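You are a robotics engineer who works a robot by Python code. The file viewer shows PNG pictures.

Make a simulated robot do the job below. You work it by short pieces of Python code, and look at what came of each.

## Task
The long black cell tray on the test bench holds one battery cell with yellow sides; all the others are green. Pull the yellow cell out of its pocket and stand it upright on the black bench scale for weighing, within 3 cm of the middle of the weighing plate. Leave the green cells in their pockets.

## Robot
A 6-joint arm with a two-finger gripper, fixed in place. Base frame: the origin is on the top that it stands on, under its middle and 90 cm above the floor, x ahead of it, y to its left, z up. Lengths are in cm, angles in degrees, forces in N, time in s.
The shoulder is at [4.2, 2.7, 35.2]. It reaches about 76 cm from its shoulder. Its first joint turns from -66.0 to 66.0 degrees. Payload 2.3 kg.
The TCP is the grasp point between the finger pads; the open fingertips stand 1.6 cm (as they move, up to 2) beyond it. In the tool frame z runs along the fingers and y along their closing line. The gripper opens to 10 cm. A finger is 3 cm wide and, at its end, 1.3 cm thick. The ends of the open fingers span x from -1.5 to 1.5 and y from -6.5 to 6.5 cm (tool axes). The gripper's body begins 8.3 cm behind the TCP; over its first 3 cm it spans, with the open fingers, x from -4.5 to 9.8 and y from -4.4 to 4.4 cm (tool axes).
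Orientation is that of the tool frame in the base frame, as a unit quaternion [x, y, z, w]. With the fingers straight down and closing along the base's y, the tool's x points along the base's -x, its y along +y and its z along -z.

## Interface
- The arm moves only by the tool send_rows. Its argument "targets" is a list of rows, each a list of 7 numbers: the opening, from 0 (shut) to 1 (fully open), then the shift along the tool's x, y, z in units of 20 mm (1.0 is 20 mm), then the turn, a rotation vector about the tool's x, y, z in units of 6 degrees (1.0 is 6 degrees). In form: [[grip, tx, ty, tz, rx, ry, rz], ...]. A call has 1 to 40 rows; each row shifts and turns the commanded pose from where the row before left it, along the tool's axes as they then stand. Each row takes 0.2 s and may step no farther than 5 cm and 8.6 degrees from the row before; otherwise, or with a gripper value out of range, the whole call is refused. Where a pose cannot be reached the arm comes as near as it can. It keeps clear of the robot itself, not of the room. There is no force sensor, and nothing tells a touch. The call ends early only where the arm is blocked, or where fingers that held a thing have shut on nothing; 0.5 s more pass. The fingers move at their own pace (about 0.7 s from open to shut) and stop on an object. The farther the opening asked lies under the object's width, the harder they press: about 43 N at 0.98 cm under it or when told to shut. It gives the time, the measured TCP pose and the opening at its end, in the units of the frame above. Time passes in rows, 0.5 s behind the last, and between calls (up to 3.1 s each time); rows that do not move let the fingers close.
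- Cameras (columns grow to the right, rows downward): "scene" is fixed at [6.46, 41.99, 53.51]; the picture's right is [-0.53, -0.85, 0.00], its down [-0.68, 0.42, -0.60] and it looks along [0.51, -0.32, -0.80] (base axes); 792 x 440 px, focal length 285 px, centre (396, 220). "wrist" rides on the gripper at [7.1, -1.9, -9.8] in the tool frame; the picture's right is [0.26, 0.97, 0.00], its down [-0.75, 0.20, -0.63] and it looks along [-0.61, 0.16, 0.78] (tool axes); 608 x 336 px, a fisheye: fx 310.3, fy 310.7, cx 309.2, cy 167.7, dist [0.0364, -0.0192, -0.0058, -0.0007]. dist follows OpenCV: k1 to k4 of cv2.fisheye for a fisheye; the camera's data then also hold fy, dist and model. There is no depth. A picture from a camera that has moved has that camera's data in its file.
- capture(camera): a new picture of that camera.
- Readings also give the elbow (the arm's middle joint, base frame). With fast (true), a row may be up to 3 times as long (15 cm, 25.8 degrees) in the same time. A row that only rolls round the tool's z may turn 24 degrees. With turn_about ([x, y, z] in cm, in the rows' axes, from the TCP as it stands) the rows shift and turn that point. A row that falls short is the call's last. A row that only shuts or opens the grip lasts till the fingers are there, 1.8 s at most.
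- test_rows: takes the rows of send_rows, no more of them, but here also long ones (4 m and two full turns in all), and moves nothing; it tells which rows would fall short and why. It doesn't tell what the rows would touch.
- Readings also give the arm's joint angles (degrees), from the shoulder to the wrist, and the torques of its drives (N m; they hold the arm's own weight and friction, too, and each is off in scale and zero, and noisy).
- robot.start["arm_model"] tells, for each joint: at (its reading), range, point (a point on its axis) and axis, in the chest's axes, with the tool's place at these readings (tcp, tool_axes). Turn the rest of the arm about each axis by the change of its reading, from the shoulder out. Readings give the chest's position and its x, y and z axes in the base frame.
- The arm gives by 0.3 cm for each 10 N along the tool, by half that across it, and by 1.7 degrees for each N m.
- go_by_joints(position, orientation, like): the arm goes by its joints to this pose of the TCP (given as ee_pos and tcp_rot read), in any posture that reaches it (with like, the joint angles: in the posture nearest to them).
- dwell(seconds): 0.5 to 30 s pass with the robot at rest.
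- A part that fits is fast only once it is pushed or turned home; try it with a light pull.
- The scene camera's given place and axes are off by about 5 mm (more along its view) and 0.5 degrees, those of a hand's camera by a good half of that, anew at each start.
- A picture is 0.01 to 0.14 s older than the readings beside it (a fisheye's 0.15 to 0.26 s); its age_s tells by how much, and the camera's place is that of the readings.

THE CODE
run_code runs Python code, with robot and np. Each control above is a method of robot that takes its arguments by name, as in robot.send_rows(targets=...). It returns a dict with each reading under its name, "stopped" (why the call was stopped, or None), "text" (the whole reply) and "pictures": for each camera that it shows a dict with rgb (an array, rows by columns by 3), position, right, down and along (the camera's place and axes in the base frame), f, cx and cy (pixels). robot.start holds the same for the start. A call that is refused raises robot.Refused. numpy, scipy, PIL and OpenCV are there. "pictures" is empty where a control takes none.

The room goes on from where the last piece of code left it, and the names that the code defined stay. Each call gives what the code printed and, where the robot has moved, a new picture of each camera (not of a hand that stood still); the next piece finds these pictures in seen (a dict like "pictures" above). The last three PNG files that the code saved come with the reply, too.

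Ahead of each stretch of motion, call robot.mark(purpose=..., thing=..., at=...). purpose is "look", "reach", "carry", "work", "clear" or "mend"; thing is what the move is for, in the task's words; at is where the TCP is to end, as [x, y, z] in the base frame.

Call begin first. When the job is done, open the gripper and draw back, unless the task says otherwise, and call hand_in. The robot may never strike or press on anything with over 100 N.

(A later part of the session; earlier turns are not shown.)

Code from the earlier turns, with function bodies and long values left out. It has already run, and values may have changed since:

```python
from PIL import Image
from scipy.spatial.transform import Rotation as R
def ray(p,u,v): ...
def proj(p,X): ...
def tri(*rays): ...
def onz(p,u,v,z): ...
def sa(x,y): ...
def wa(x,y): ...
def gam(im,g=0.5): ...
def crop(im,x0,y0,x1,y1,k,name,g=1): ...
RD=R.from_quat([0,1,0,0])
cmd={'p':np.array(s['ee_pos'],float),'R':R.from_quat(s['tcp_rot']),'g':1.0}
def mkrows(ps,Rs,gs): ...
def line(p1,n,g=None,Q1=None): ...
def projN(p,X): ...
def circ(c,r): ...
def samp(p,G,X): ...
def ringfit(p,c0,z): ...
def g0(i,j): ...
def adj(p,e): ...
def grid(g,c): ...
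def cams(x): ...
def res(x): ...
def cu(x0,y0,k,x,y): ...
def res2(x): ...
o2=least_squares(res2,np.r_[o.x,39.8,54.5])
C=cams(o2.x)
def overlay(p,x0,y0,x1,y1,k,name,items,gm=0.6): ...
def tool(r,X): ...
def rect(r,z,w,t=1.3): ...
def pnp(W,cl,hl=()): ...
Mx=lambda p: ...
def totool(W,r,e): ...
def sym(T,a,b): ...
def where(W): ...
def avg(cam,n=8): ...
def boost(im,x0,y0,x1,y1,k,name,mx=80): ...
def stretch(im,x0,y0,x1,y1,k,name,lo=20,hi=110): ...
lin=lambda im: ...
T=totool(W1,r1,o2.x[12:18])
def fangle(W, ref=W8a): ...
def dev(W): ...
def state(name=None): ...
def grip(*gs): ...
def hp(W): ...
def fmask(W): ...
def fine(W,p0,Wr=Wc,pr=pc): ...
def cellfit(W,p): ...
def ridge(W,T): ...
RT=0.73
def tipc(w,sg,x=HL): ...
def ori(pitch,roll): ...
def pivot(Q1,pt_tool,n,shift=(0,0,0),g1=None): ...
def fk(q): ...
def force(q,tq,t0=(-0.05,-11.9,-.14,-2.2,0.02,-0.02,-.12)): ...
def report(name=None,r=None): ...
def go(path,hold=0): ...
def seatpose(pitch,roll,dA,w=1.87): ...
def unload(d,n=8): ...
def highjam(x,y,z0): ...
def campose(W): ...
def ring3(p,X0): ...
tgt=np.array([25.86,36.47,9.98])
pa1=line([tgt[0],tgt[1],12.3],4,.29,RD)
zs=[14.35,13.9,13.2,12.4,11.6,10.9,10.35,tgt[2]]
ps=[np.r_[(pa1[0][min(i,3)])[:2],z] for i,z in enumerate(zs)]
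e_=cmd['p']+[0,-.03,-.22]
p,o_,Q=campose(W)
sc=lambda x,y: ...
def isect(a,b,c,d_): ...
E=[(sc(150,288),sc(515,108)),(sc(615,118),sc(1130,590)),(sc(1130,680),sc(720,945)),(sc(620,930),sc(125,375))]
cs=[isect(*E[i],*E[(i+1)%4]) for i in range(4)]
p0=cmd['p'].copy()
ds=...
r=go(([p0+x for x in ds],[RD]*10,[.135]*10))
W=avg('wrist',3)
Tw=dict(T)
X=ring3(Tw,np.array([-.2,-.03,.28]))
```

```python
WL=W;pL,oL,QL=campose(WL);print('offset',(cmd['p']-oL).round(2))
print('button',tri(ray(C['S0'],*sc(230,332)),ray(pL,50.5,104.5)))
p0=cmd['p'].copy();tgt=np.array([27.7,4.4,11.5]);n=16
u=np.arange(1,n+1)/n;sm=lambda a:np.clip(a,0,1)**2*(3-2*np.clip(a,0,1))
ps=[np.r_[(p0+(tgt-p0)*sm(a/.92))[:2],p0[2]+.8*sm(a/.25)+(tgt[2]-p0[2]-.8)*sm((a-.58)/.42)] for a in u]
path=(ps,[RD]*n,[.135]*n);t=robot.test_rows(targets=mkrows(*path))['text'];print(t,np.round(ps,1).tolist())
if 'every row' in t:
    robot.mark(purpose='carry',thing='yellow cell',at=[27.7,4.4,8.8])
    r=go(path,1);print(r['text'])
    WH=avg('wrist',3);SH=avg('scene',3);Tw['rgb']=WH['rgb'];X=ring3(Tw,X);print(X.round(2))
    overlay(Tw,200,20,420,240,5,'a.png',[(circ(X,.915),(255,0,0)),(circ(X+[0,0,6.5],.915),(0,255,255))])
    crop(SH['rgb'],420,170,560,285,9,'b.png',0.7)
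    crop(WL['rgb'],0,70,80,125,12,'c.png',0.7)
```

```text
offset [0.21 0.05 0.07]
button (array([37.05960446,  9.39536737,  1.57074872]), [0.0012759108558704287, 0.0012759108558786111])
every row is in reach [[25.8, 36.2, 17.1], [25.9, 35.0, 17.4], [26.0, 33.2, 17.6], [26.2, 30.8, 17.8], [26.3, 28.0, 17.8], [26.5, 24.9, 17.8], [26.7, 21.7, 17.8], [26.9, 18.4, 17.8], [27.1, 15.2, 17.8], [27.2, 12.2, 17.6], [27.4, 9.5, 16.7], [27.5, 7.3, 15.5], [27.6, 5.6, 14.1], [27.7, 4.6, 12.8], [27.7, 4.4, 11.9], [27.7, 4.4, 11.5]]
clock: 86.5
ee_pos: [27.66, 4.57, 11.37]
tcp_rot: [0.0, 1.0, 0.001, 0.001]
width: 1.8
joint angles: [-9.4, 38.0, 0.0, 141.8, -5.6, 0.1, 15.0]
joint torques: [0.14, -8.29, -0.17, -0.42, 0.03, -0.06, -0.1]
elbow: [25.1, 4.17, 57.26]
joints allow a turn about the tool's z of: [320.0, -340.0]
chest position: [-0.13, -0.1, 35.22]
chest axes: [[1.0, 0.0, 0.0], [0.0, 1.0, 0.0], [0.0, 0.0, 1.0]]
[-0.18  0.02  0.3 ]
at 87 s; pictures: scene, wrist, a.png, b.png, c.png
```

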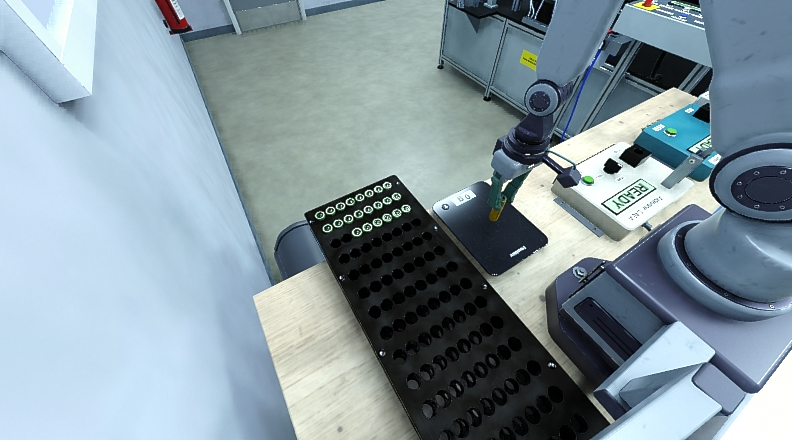

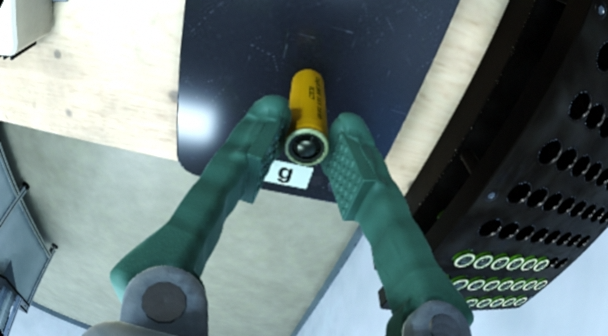

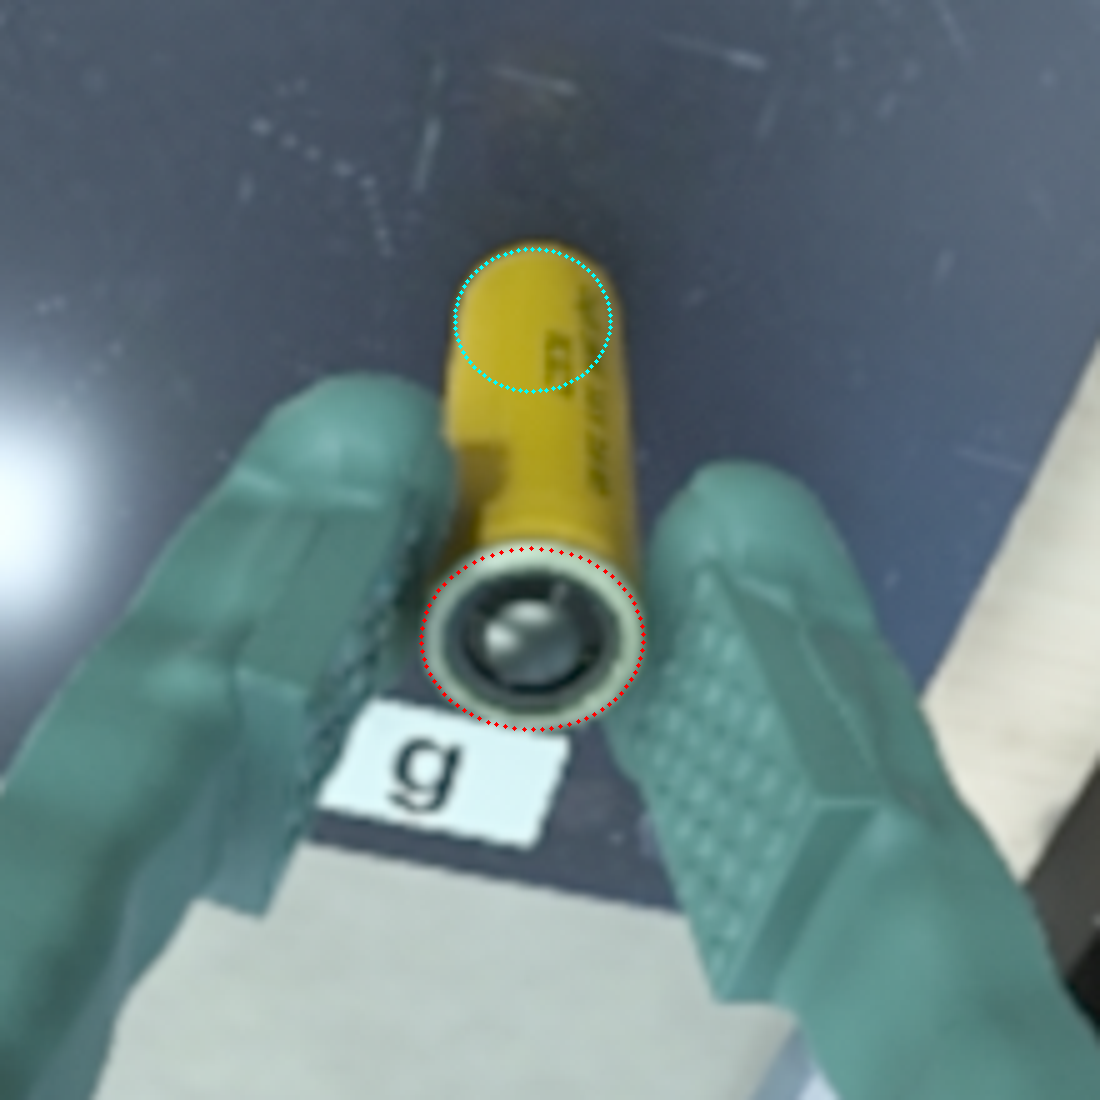

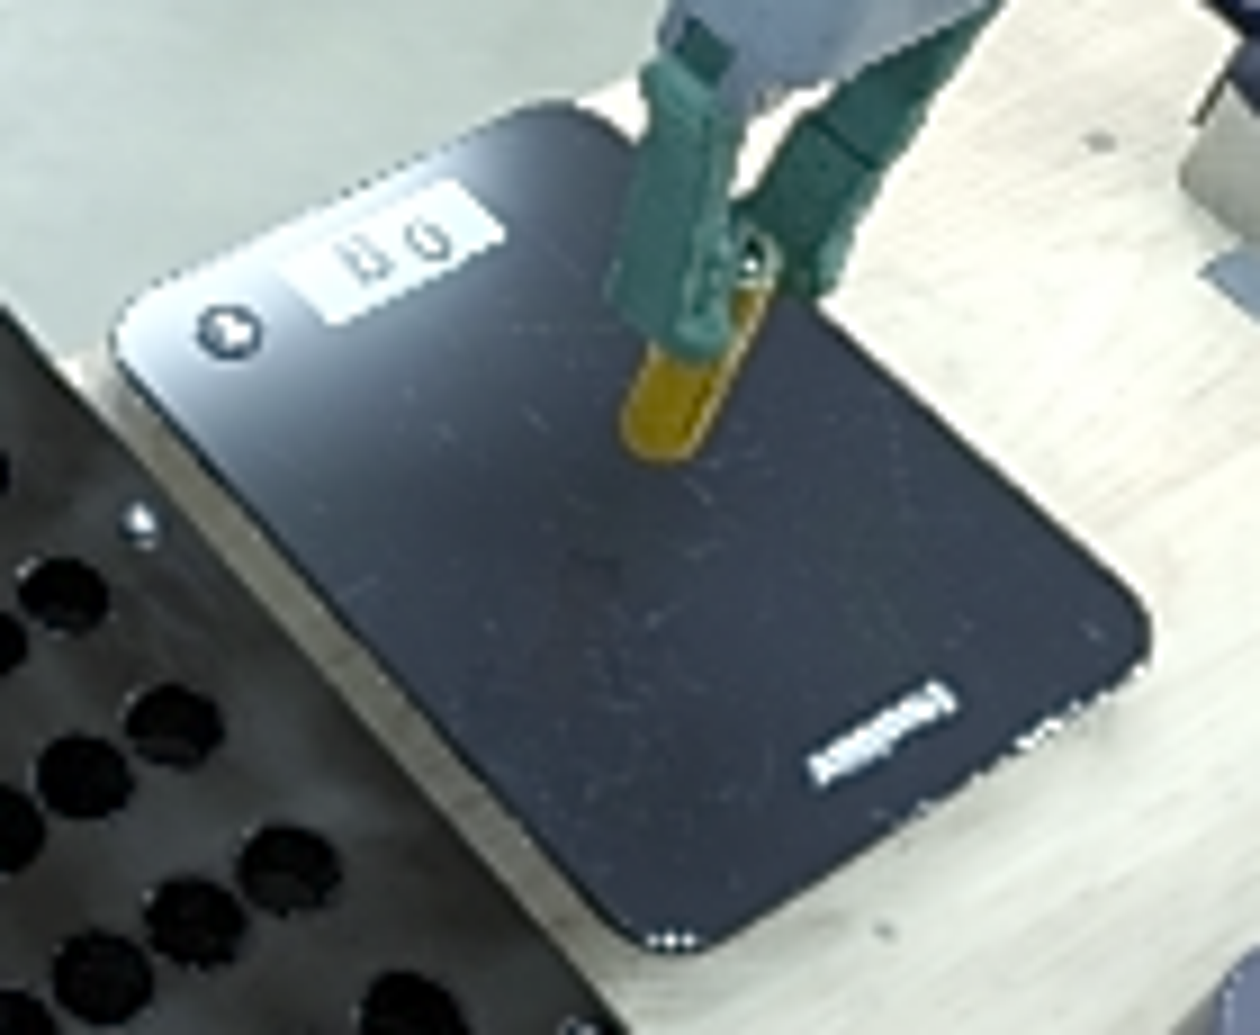

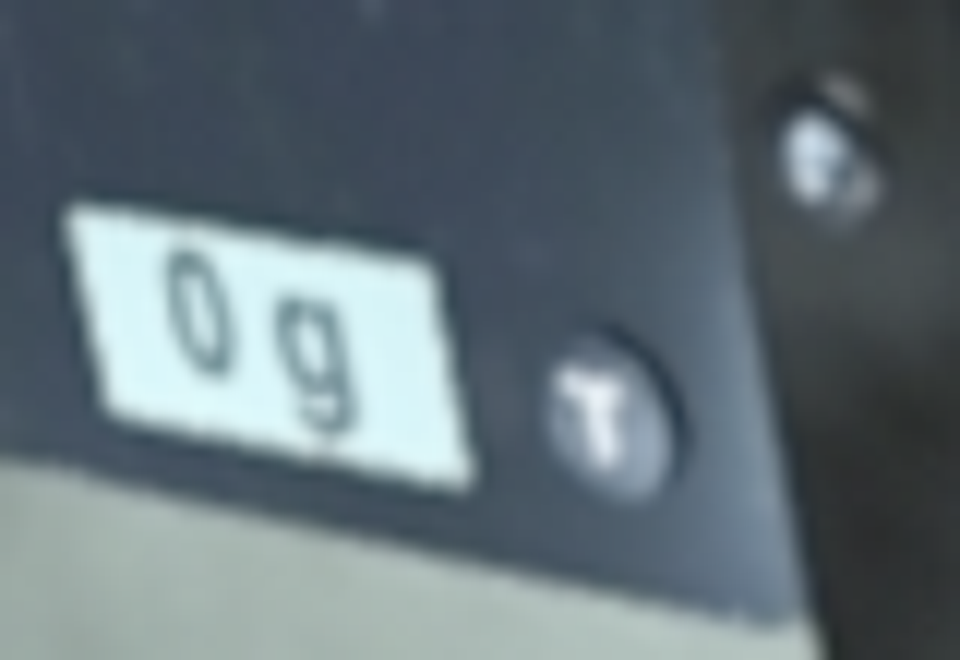

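```python
print(cmd)
path=line([27.7,4.4,8.2],8)
r=robot.test_rows(targets=mkrows(*path))
print(r['text'])
```

```text
{'p': array([27.7,  4.4, 11.5]), 'R': Rotation.from_matrix(array([[-1.,  0.,  0.],
                            [ 0.,  1.,  0.],
                            [ 0.,  0., -1.]])), 'g': 0.135}
every row is in reach
at 87 s; pictures: scene, wrist
```

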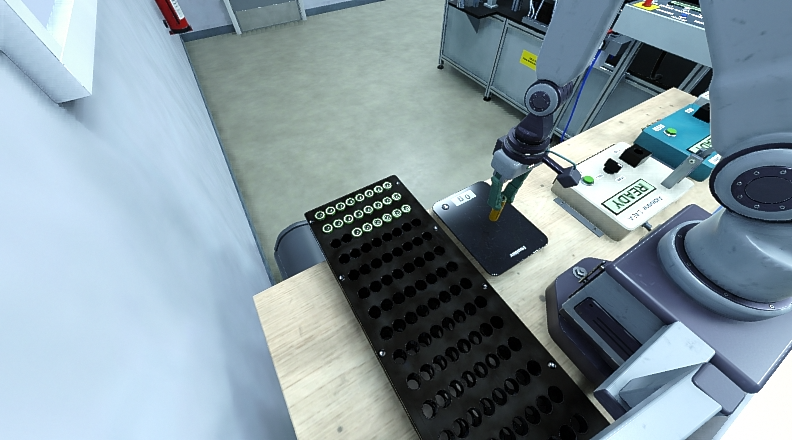

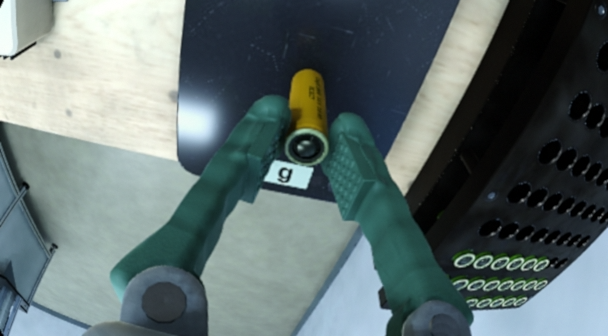

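```python
crop(SH['rgb'] if isinstance(SH,dict) else SH,425,175,495,225,14,'a.png',1)
crop(WH['rgb'] if isinstance(WH,dict) else WH,250,140,340,210,10,'b.png',1)
print(type(SH),type(WH),type(WL),type(pL))
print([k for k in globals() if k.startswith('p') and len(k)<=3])
```

```text
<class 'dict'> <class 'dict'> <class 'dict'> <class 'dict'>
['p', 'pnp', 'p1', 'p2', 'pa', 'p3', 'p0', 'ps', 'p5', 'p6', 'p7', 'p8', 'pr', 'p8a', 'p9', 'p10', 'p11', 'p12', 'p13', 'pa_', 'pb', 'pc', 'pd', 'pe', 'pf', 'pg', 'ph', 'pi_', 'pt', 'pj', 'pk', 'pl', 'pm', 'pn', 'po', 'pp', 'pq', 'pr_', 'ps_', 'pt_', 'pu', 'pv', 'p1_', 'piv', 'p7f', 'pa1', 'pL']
at 87 s; pictures: a.png, b.png
```

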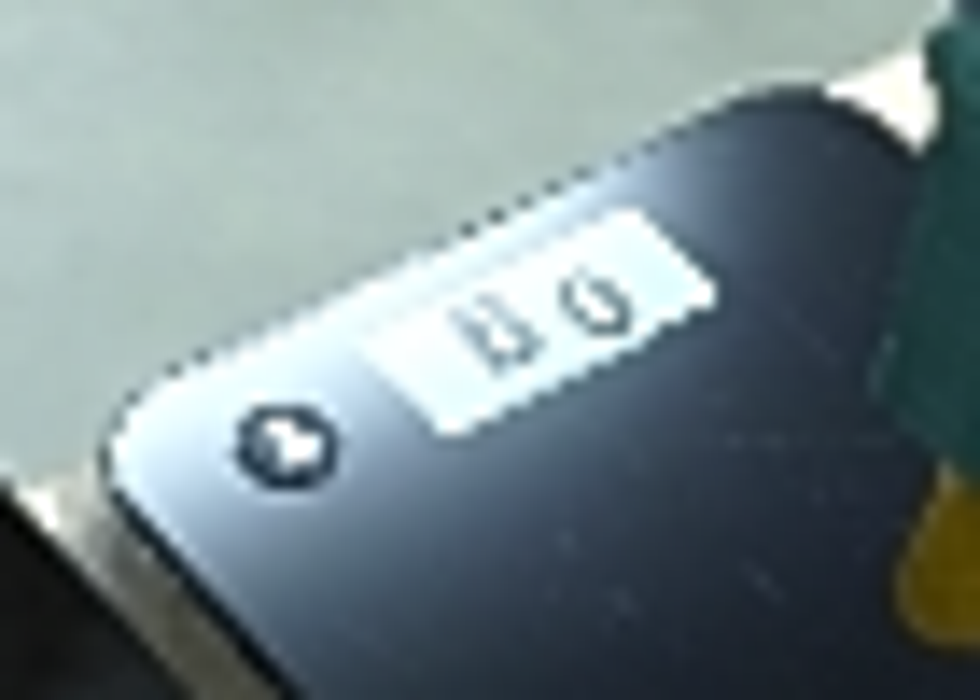

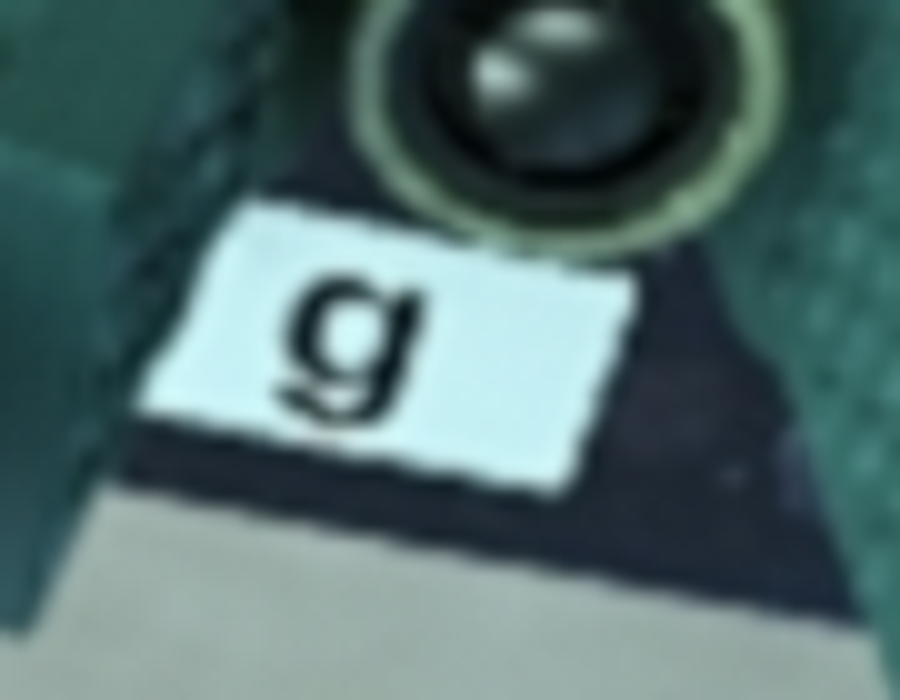

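```python
print(WL.keys(), pL.keys())
S=adj(SH,o2.x[6:12]);Wh=adj(WH,o2.x[12:18]);Wl=adj(WL,o2.x[12:18])
s=lambda x,y:cu(425,175,14,x,y); w=lambda x,y:cu(250,140,10,x,y)
print(Wl['position'],Wh['position'])
a=[ray(S,*s(445,440)),ray(Wh,*w(640,275)),ray(Wl,36,91.5)]
print('near +y',tri(*a),tri(*a[:2]),tri(*a[1:]))
a=[ray(S,*s(360,345)),ray(Wh,*w(565,497)),ray(Wl,39.3,110.8)]
print('far +y',tri(*a),tri(*a[:2]),tri(*a[1:]))
print(tri(ray(S,*s(720,297)),ray(Wl,4.7,86.3)))
print(tri(ray(S,*s(635,205)),ray(Wl,8.5,104.5)))
```

```text
dict_keys(['position', 'right', 'down', 'along', 'f', 'cx', 'cy', 'fy', 'dist', 'model', 'age_s', 'rgb']) dict_keys(['position', 'right', 'down', 'along', 'f', 'cx', 'cy', 'fy', 'dist', 'model', 'age_s', 'rgb'])
[18.58135962 34.83941741 27.0876974 ] [20.3424924   2.50824485 21.58826175]
near +y (array([35.76752084,  7.04216651,  1.71115926]), [0.08527226332263678, 0.03457190258576328, 0.054332850672531255]) (array([35.80305177,  7.04545445,  1.6263101 ]), [0.05127129493323398, 0.05127129493323431]) (array([35.77670113,  7.014175  ,  1.75180794]), [0.005984423095331858, 0.005984423095331528])
far +y (array([38.23049713,  7.04311673,  1.83074794]), [0.14279872199480553, 0.03820161199777117, 0.11167787455889878]) (array([38.18044086,  7.0393195 ,  1.80352732]), [0.088099152071205, 0.08809915207121083]) (array([38.31144403,  7.02361948,  1.84448684]), [0.039416113189122304, 0.039416113189117745])
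(array([35.22799762,  1.68317822,  2.5617719 ]), [0.007678623180493439, 0.0076786231804936095])
(array([37.88922898,  1.33053732,  2.32284644]), [0.08412381051354072, 0.0841238105135492])
at 87 s; pictures: none, as the robot has not moved
```

```python
robot.mark(purpose='carry',thing='yellow cell',at=[27.7,4.4,8.6])
r=go(line([27.7,4.4,8.65],8),hold=1)
print(r['text'])
S1_=avg('scene',6);W1_=avg('wrist',4)
crop(S1_['rgb'],425,165,535,255,9,'a.png',1)
crop(W1_['rgb'],220,40,400,220,5,'b.png',1)
```

```text
clock: 88.4
ee_pos: [27.7, 4.4, 8.73]
tcp_rot: [0.0, 1.0, 0.001, 0.001]
width: 1.8
joint angles: [-9.2, 45.1, 0.0, 140.6, 0.1, -5.8, 9.0]
joint torques: [0.13, -8.52, -0.15, -0.46, 0.01, -0.02, -0.1]
elbow: [27.54, 4.6, 54.33]
joints allow a turn about the tool's z of: [170.0, -180.0]
chest position: [-0.13, -0.1, 35.22]
chest axes: [[1.0, 0.0, 0.0], [0.0, 1.0, 0.0], [0.0, 0.0, 1.0]]
at 88 s; pictures: scene, wrist, a.png, b.png
```

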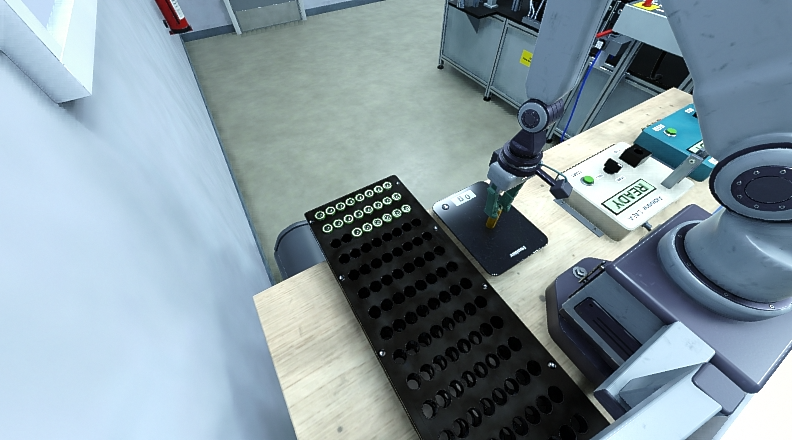

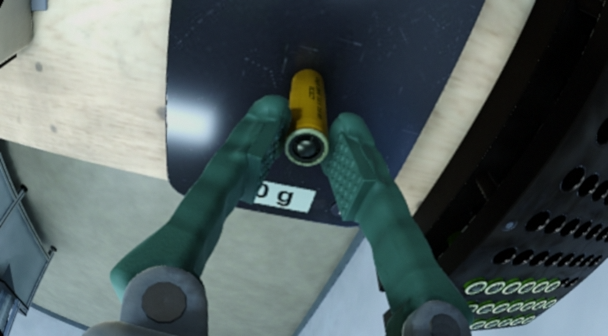

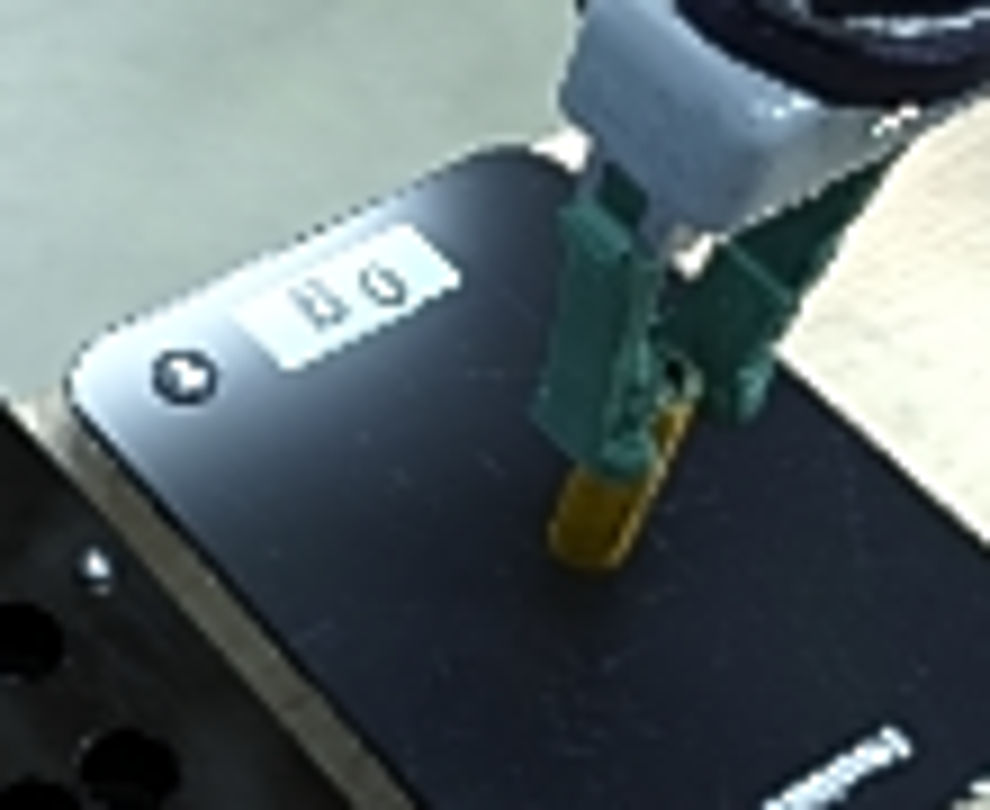

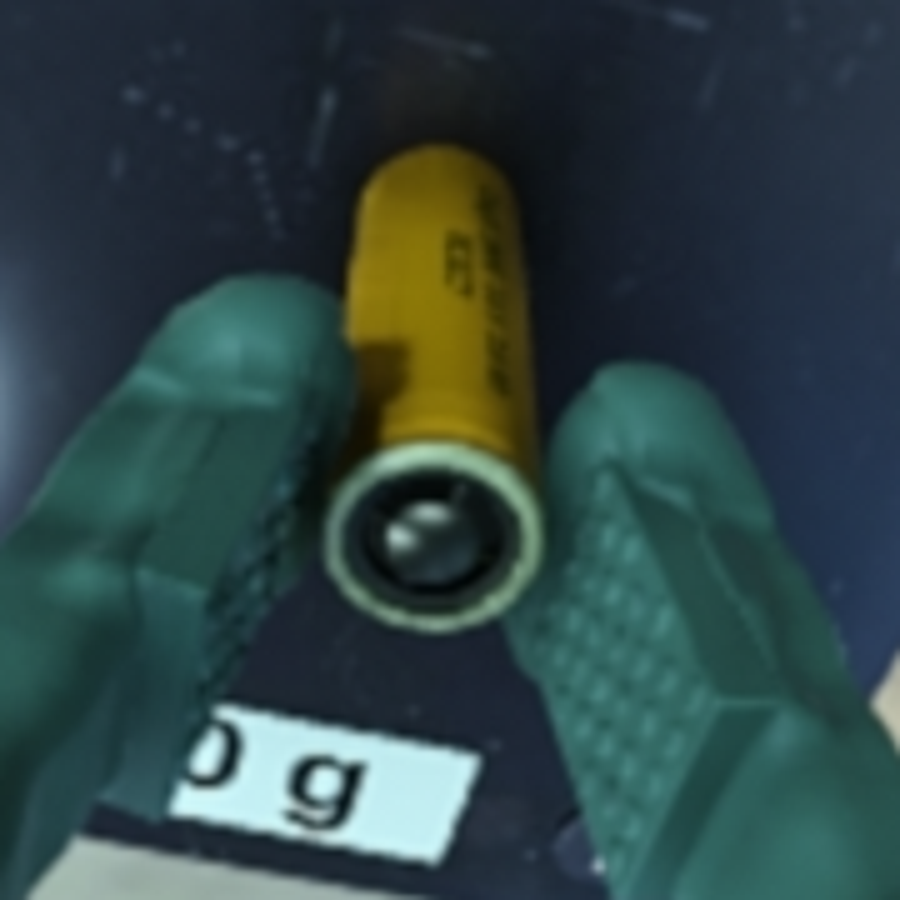

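```python
def disp(p): 
    a=p['rgb'][190:206,450:477].astype(float).mean(2); return a-a.mean()
d0=disp(S1_)
print('noise',np.abs(disp(avg('scene',3))-d0).max())
robot.mark(purpose='carry',thing='yellow cell',at=[27.7,4.4,8.4])
r=go(line([27.7,4.4,8.42],2),hold=0)
print(r['text'])
S2_=avg('scene',6);W2_=avg('wrist',4)
print(np.abs(disp(S2_)-d0).max())
crop(S2_['rgb'],425,165,535,255,9,'a.png',1)
crop(W2_['rgb'],220,40,400,220,5,'b.png',1)
```

```text
noise 1.6262860082304371
clock: 88.9
ee_pos: [27.71, 4.4, 8.72]
tcp_rot: [0.0, 1.0, 0.001, 0.001]
width: 1.8
joint angles: [-9.2, 45.1, 0.0, 140.6, 0.2, -5.8, 9.0]
joint torques: [0.13, -7.29, -0.18, -0.49, 0.09, 0.04, -0.13]
elbow: [27.54, 4.6, 54.33]
joints allow a turn about the tool's z of: [170.0, -180.0]
chest position: [-0.13, -0.1, 35.22]
chest axes: [[1.0, 0.0, 0.0], [0.0, 1.0, 0.0], [0.0, 0.0, 1.0]]
133.1252572016461
at 89 s; pictures: scene, wrist, a.png, b.png
```

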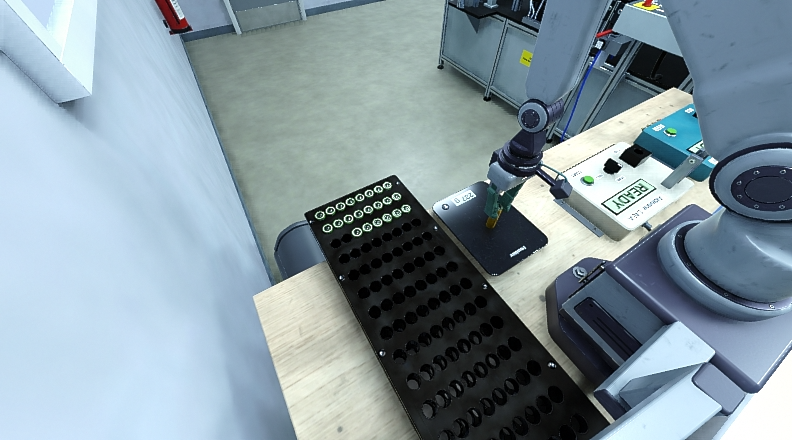

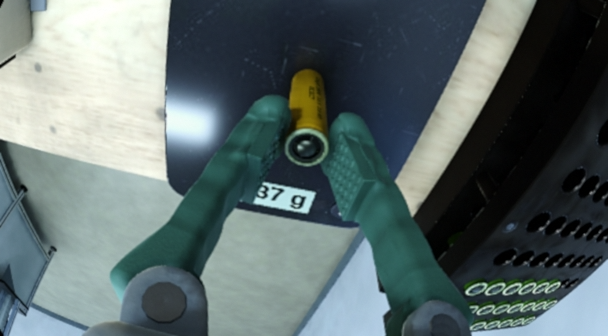

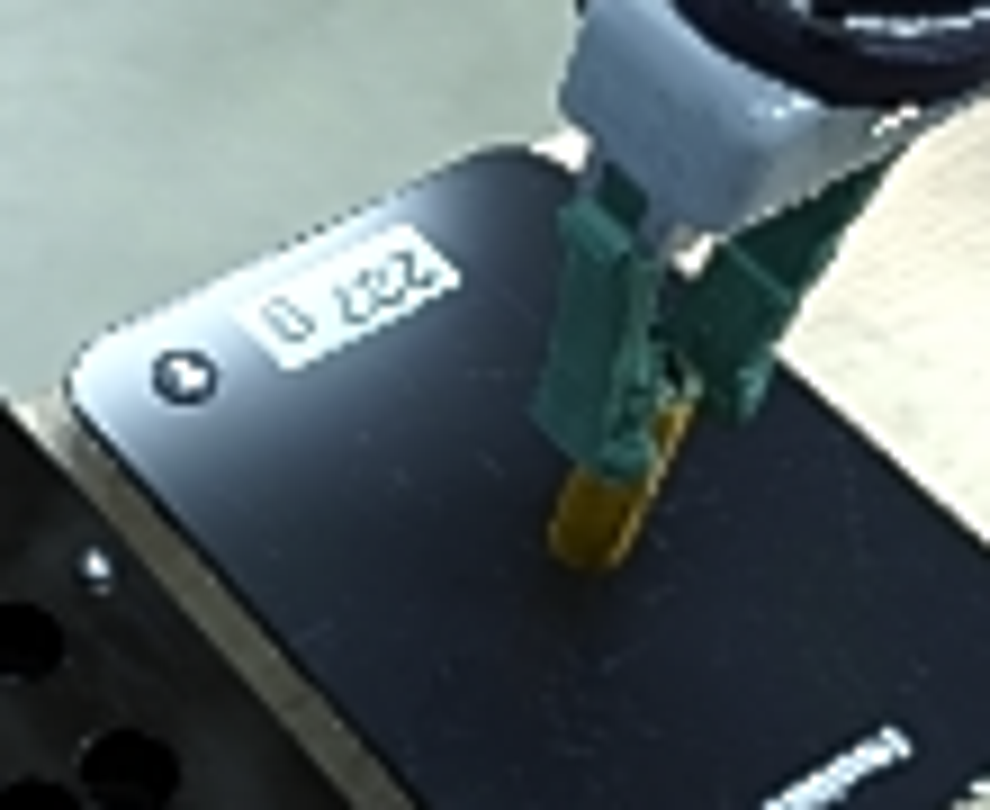

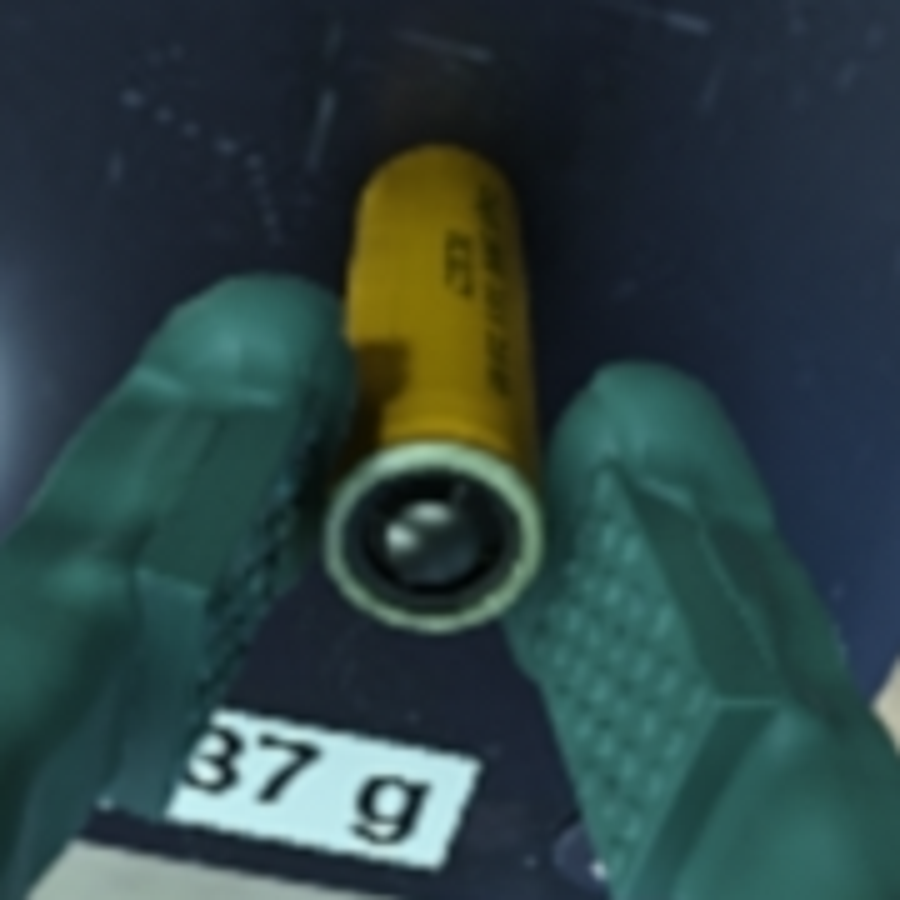

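```python
robot.mark(purpose='clear',thing='yellow cell',at=[27.7,4.4,8.6])
gs=[0.17,0.205,0.25,0.33,0.45]
zs=[8.5,8.58,8.6,8.6,8.6]
r=go(([np.array([27.7,4.4,z]) for z in zs],[RD]*5,gs),hold=0)
print(r['text'])
S3_=avg('scene',6);W3_=avg('wrist',4)
crop(S3_['rgb'],425,165,535,255,9,'a.png',1)
crop(W3_['rgb'],220,40,400,220,5,'b.png',1)
```

```text
clock: 90.9
ee_pos: [27.73, 4.44, 8.71]
tcp_rot: [0.0, 1.0, 0.001, 0.001]
width: 4.53
joint angles: [-9.3, 45.1, 0.0, 140.5, 0.6, -5.7, 8.7]
joint torques: [0.14, -8.37, -0.11, -0.29, 0.01, 0.0, -0.1]
elbow: [27.44, 4.58, 54.1]
joints allow a turn about the tool's z of: [170.0, -180.0]
chest position: [-0.13, -0.1, 35.22]
chest axes: [[1.0, 0.0, 0.0], [0.0, 1.0, 0.0], [0.0, 0.0, 1.0]]
at 91 s; pictures: scene, wrist, a.png, b.png
```

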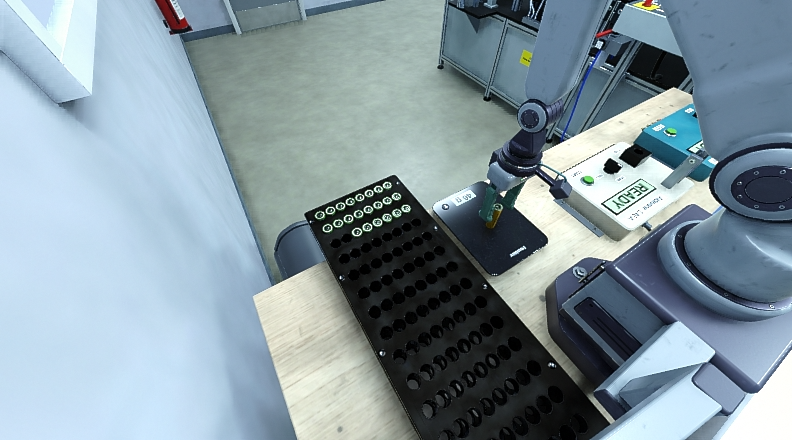

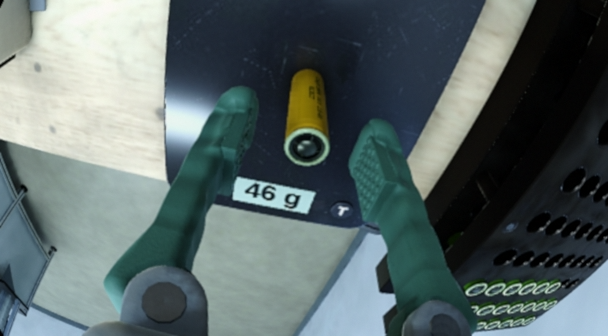

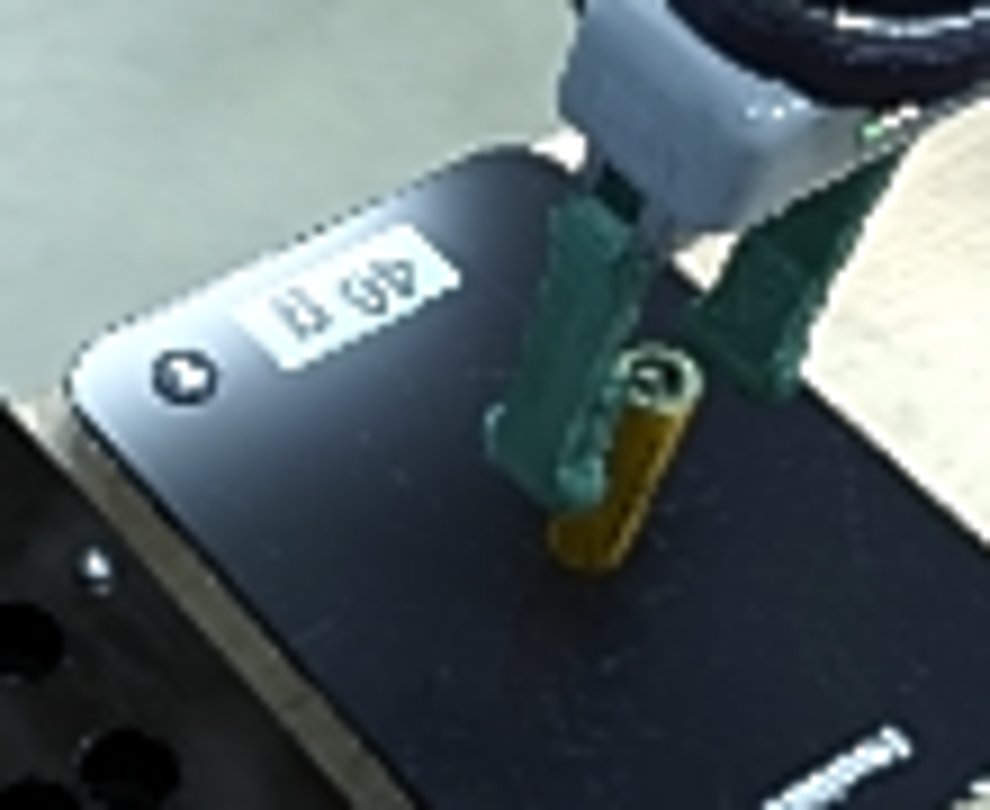

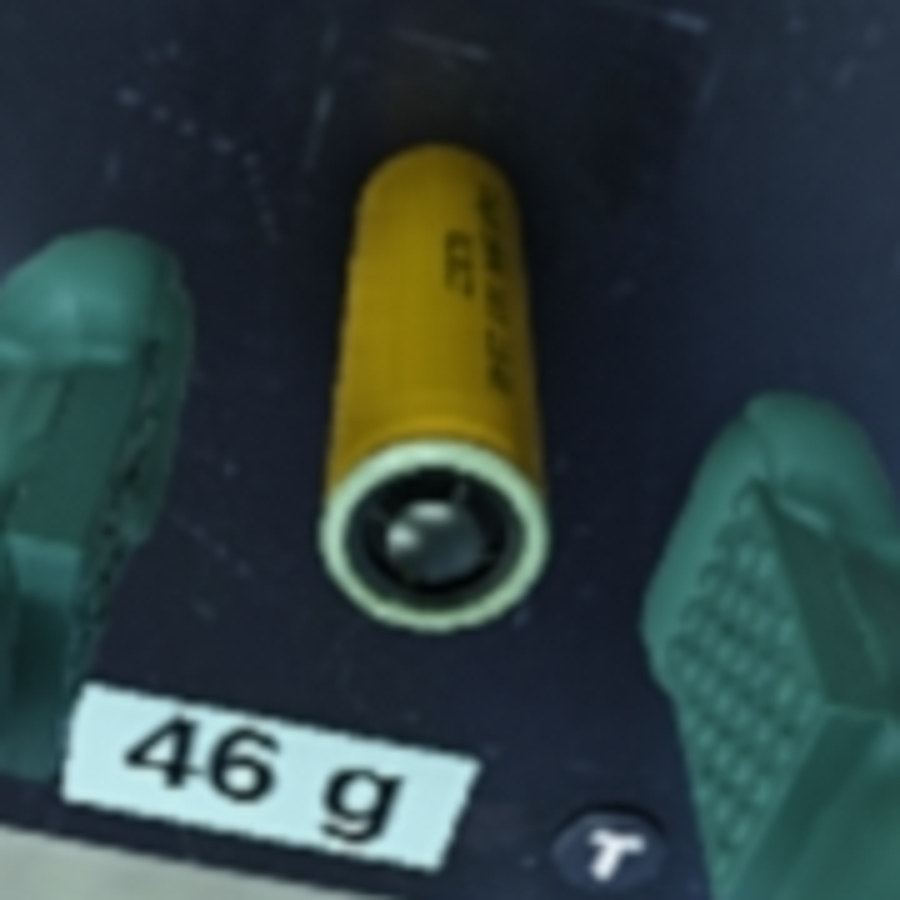

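```python
ps_,Rs_,gs_=line([27.7,4.4,20.5],9)
gs_=[0.55,0.65,0.75,0.85,0.95,1,1,1,1]
t=robot.test_rows(targets=mkrows(ps_,Rs_,gs_));print(t['text'])
if 'every row is in reach' in t['text']:
    robot.mark(purpose='clear',thing='yellow cell',at=[27.7,4.4,20.5])
    r=go((ps_,Rs_,gs_),hold=0);print(r['stopped'],r['text'])
    S4_=avg('scene',6);W4_=avg('wrist',4)
    crop(S4_['rgb'],420,170,560,285,8,'a.png',1)
    crop(S4_['rgb'],295,165,435,265,8,'b.png',1)
    crop(W4_['rgb'],130,0,480,260,3,'c.png',1)
```

```text
every row is in reach
None clock: 93.2
ee_pos: [27.71, 4.41, 20.57]
tcp_rot: [0.0, 1.0, 0.001, 0.002]
width: 9.98
joint angles: [-9.1, 16.2, 0.0, 139.9, 0.0, 23.7, 9.1]
joint torques: [0.21, -6.48, -0.1, -1.92, 0.01, -0.02, -0.1]
elbow: [15.88, 2.24, 63.2]
joints allow a turn about the tool's z of: [160.0, -180.0]
chest position: [-0.13, -0.1, 35.22]
chest axes: [[1.0, 0.0, 0.0], [0.0, 1.0, 0.0], [0.0, 0.0, 1.0]]
at 93 s; pictures: scene, wrist, a.png, b.png, c.png
```

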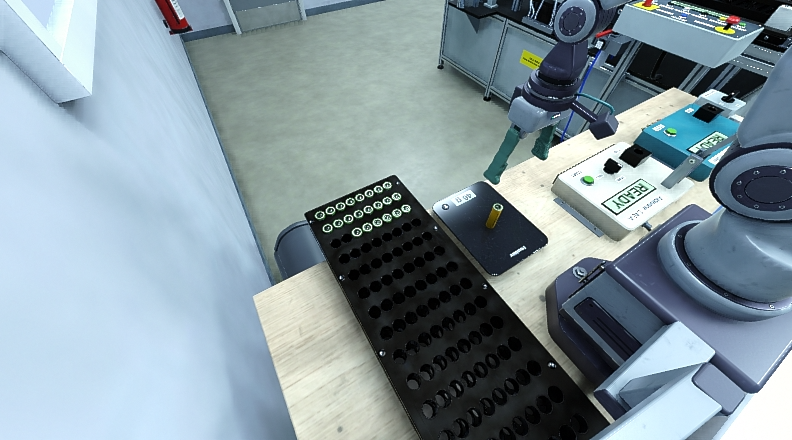

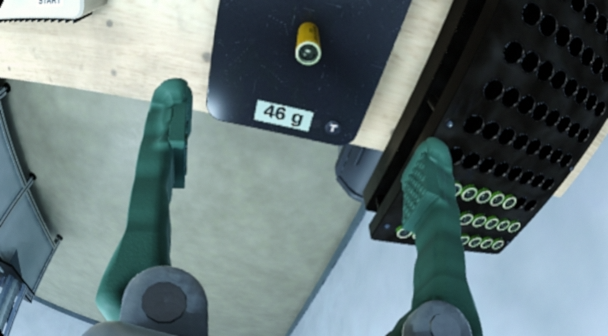

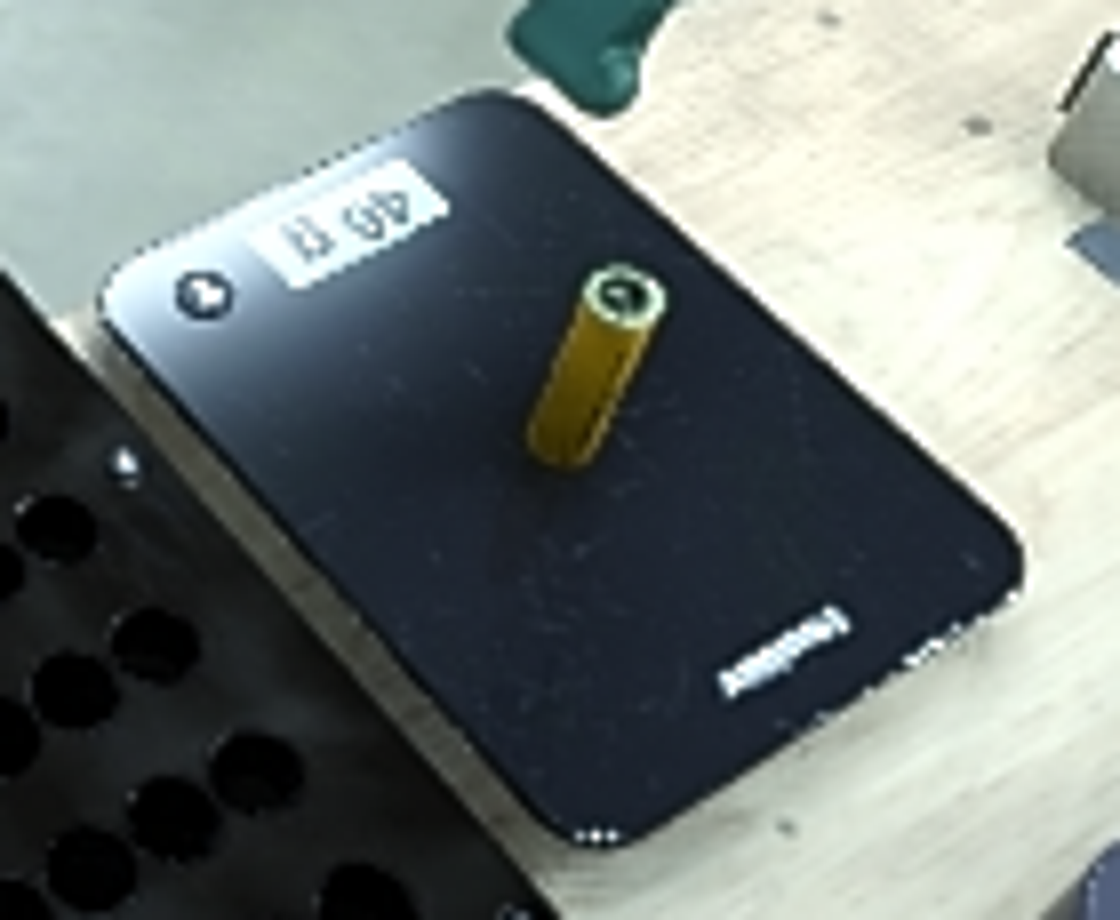

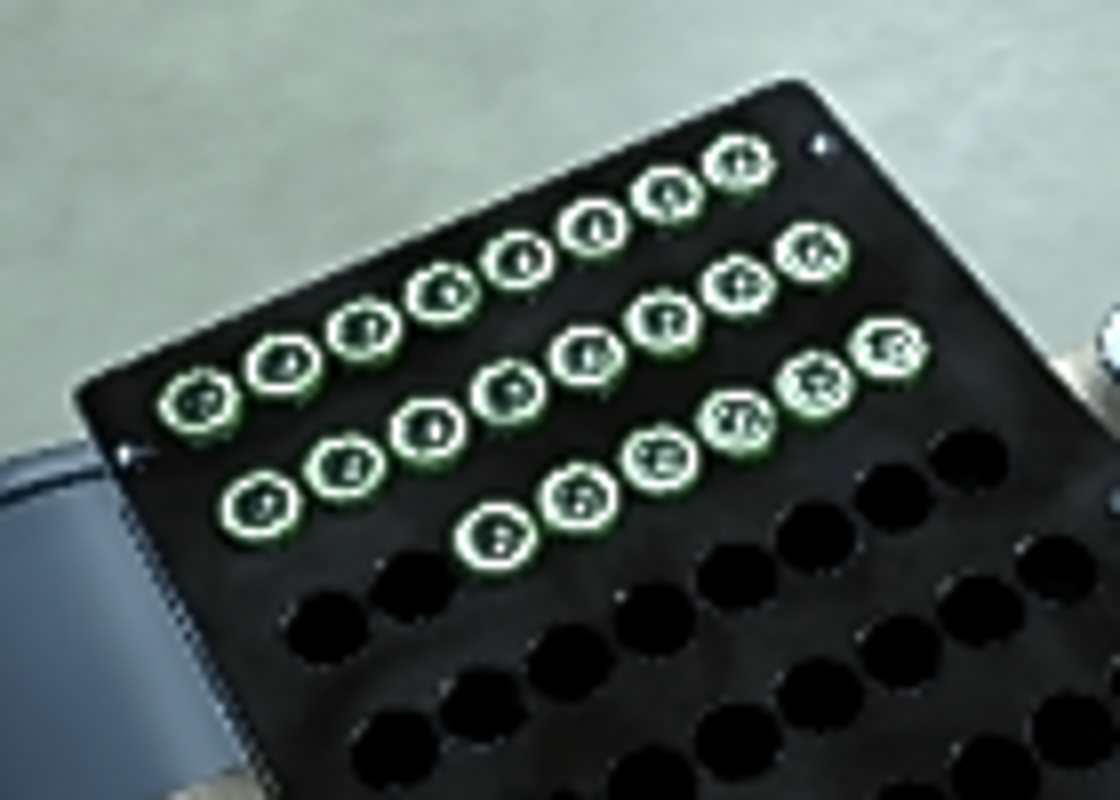

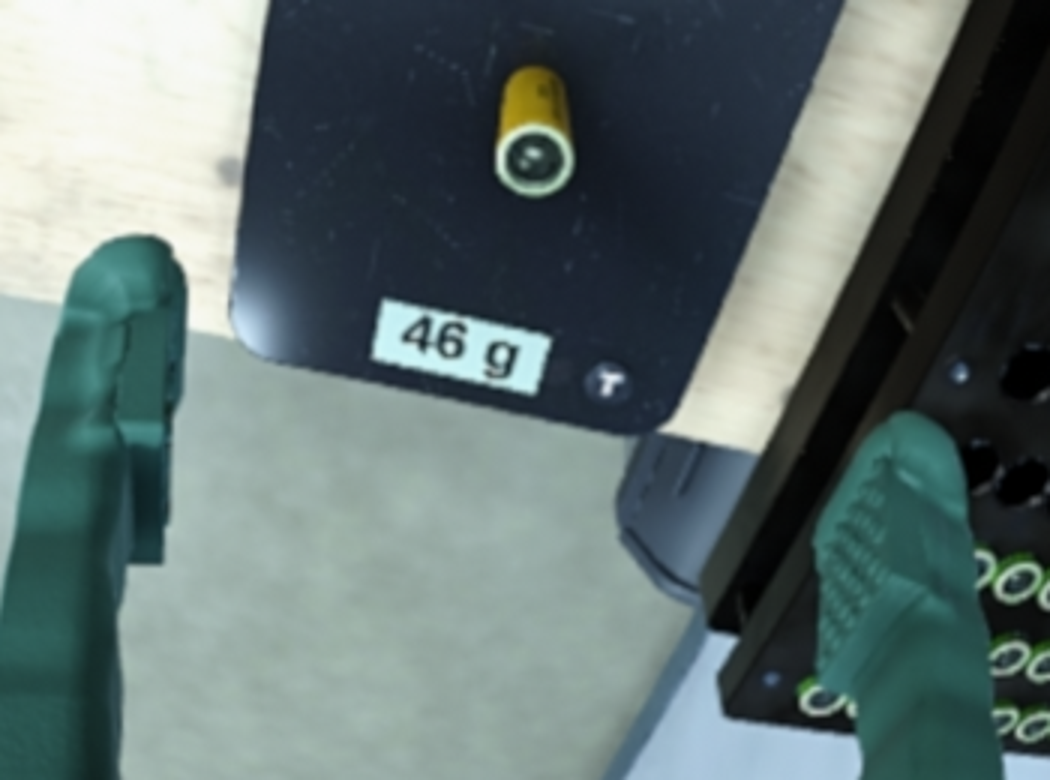

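```python
S=adj(S4_,o2.x[6:12]);s=lambda x,y:cu(420,170,8,x,y)
def P(x,y,z=1.8):
    o,d=ray(S,*s(x,y));return o+d*(z-o[2])/d[2]
far=P(290,178);near=P(830,720);left=P(330,590);right=P(780,318)
print(far,near,left,right)
mid=np.array([(far[0]+near[0])/2,(left[1]+right[1])/2])
foot=P(566,438);top=P(625,296,8.3)
print('mid',mid,'foot',foot,'top',top,'offset',np.linalg.norm(foot[:2]-mid))
s0=robot.start['pictures']['scene']['rgb']
Image.fromarray(np.vstack([s0,np.clip(S4_['rgb'],0,255).astype(np.uint8)])).resize((1188,1320)).save('a.png')
```

```text
[39.25949936  4.44358869  1.8       ] [17.10898319  4.4895393   1.8       ] [26.97286682 12.94301319  1.8       ] [27.36073153 -4.27726788  1.8       ]
mid [28.18424127  4.33287266] foot [27.41033934  4.06131984  1.8       ] top [27.37940287  4.33179651  8.3       ] offset 0.8201616537776799
at 93 s; pictures: a.png
```

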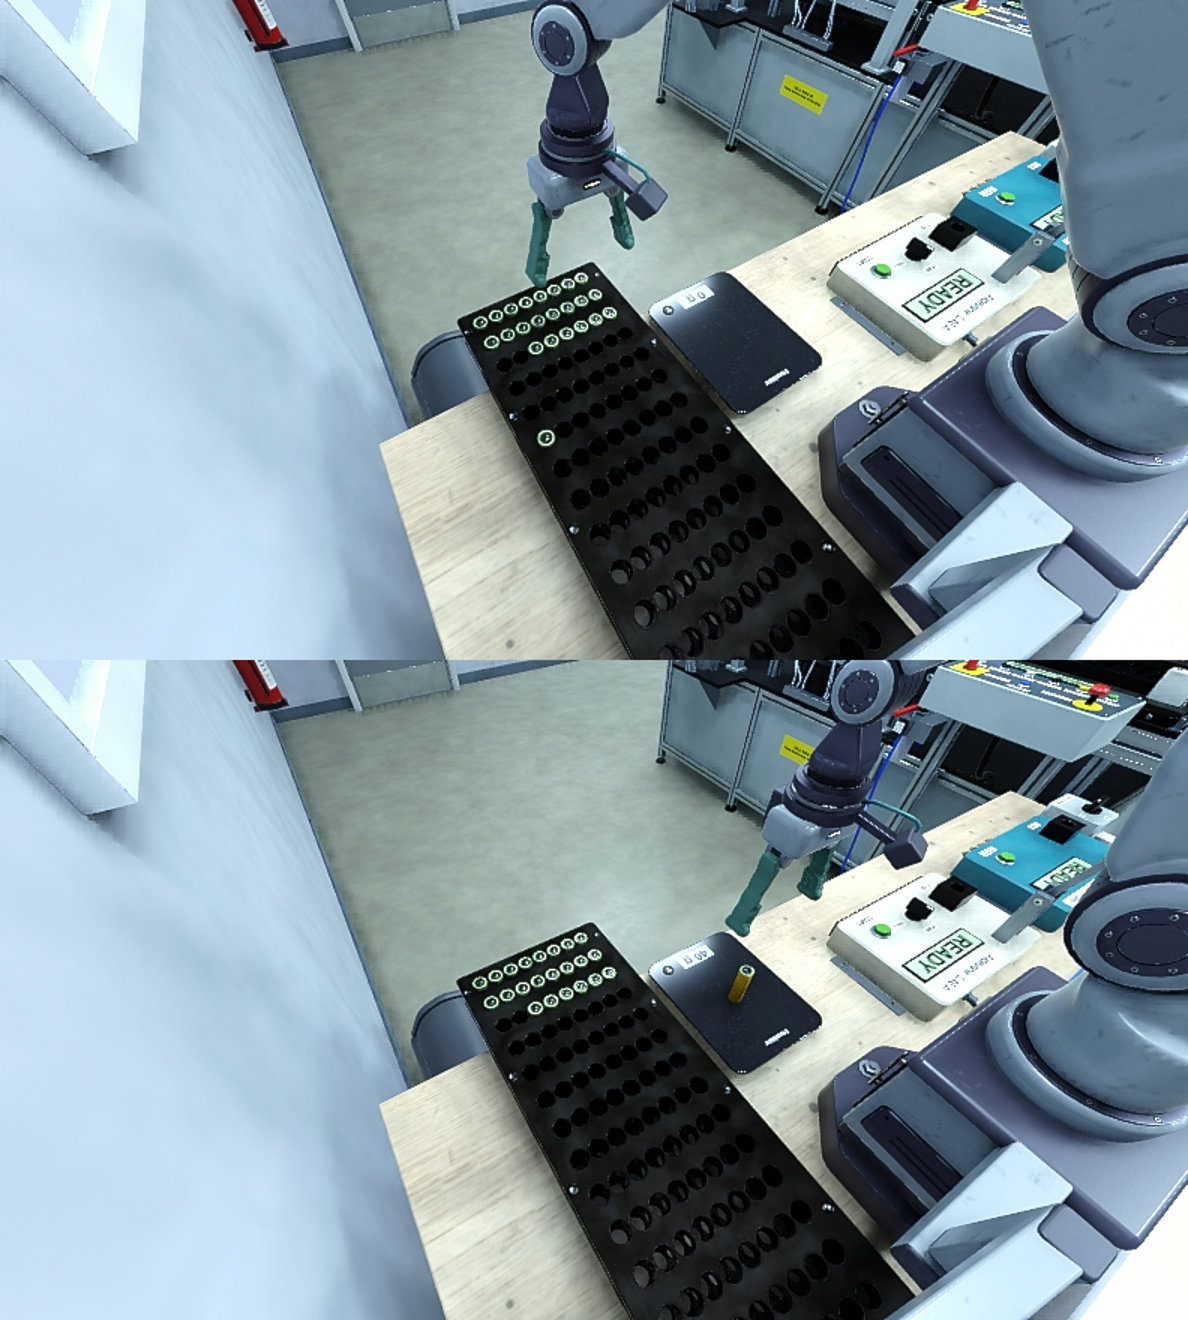

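Request:
hand_in()

```text
Handed in.
```

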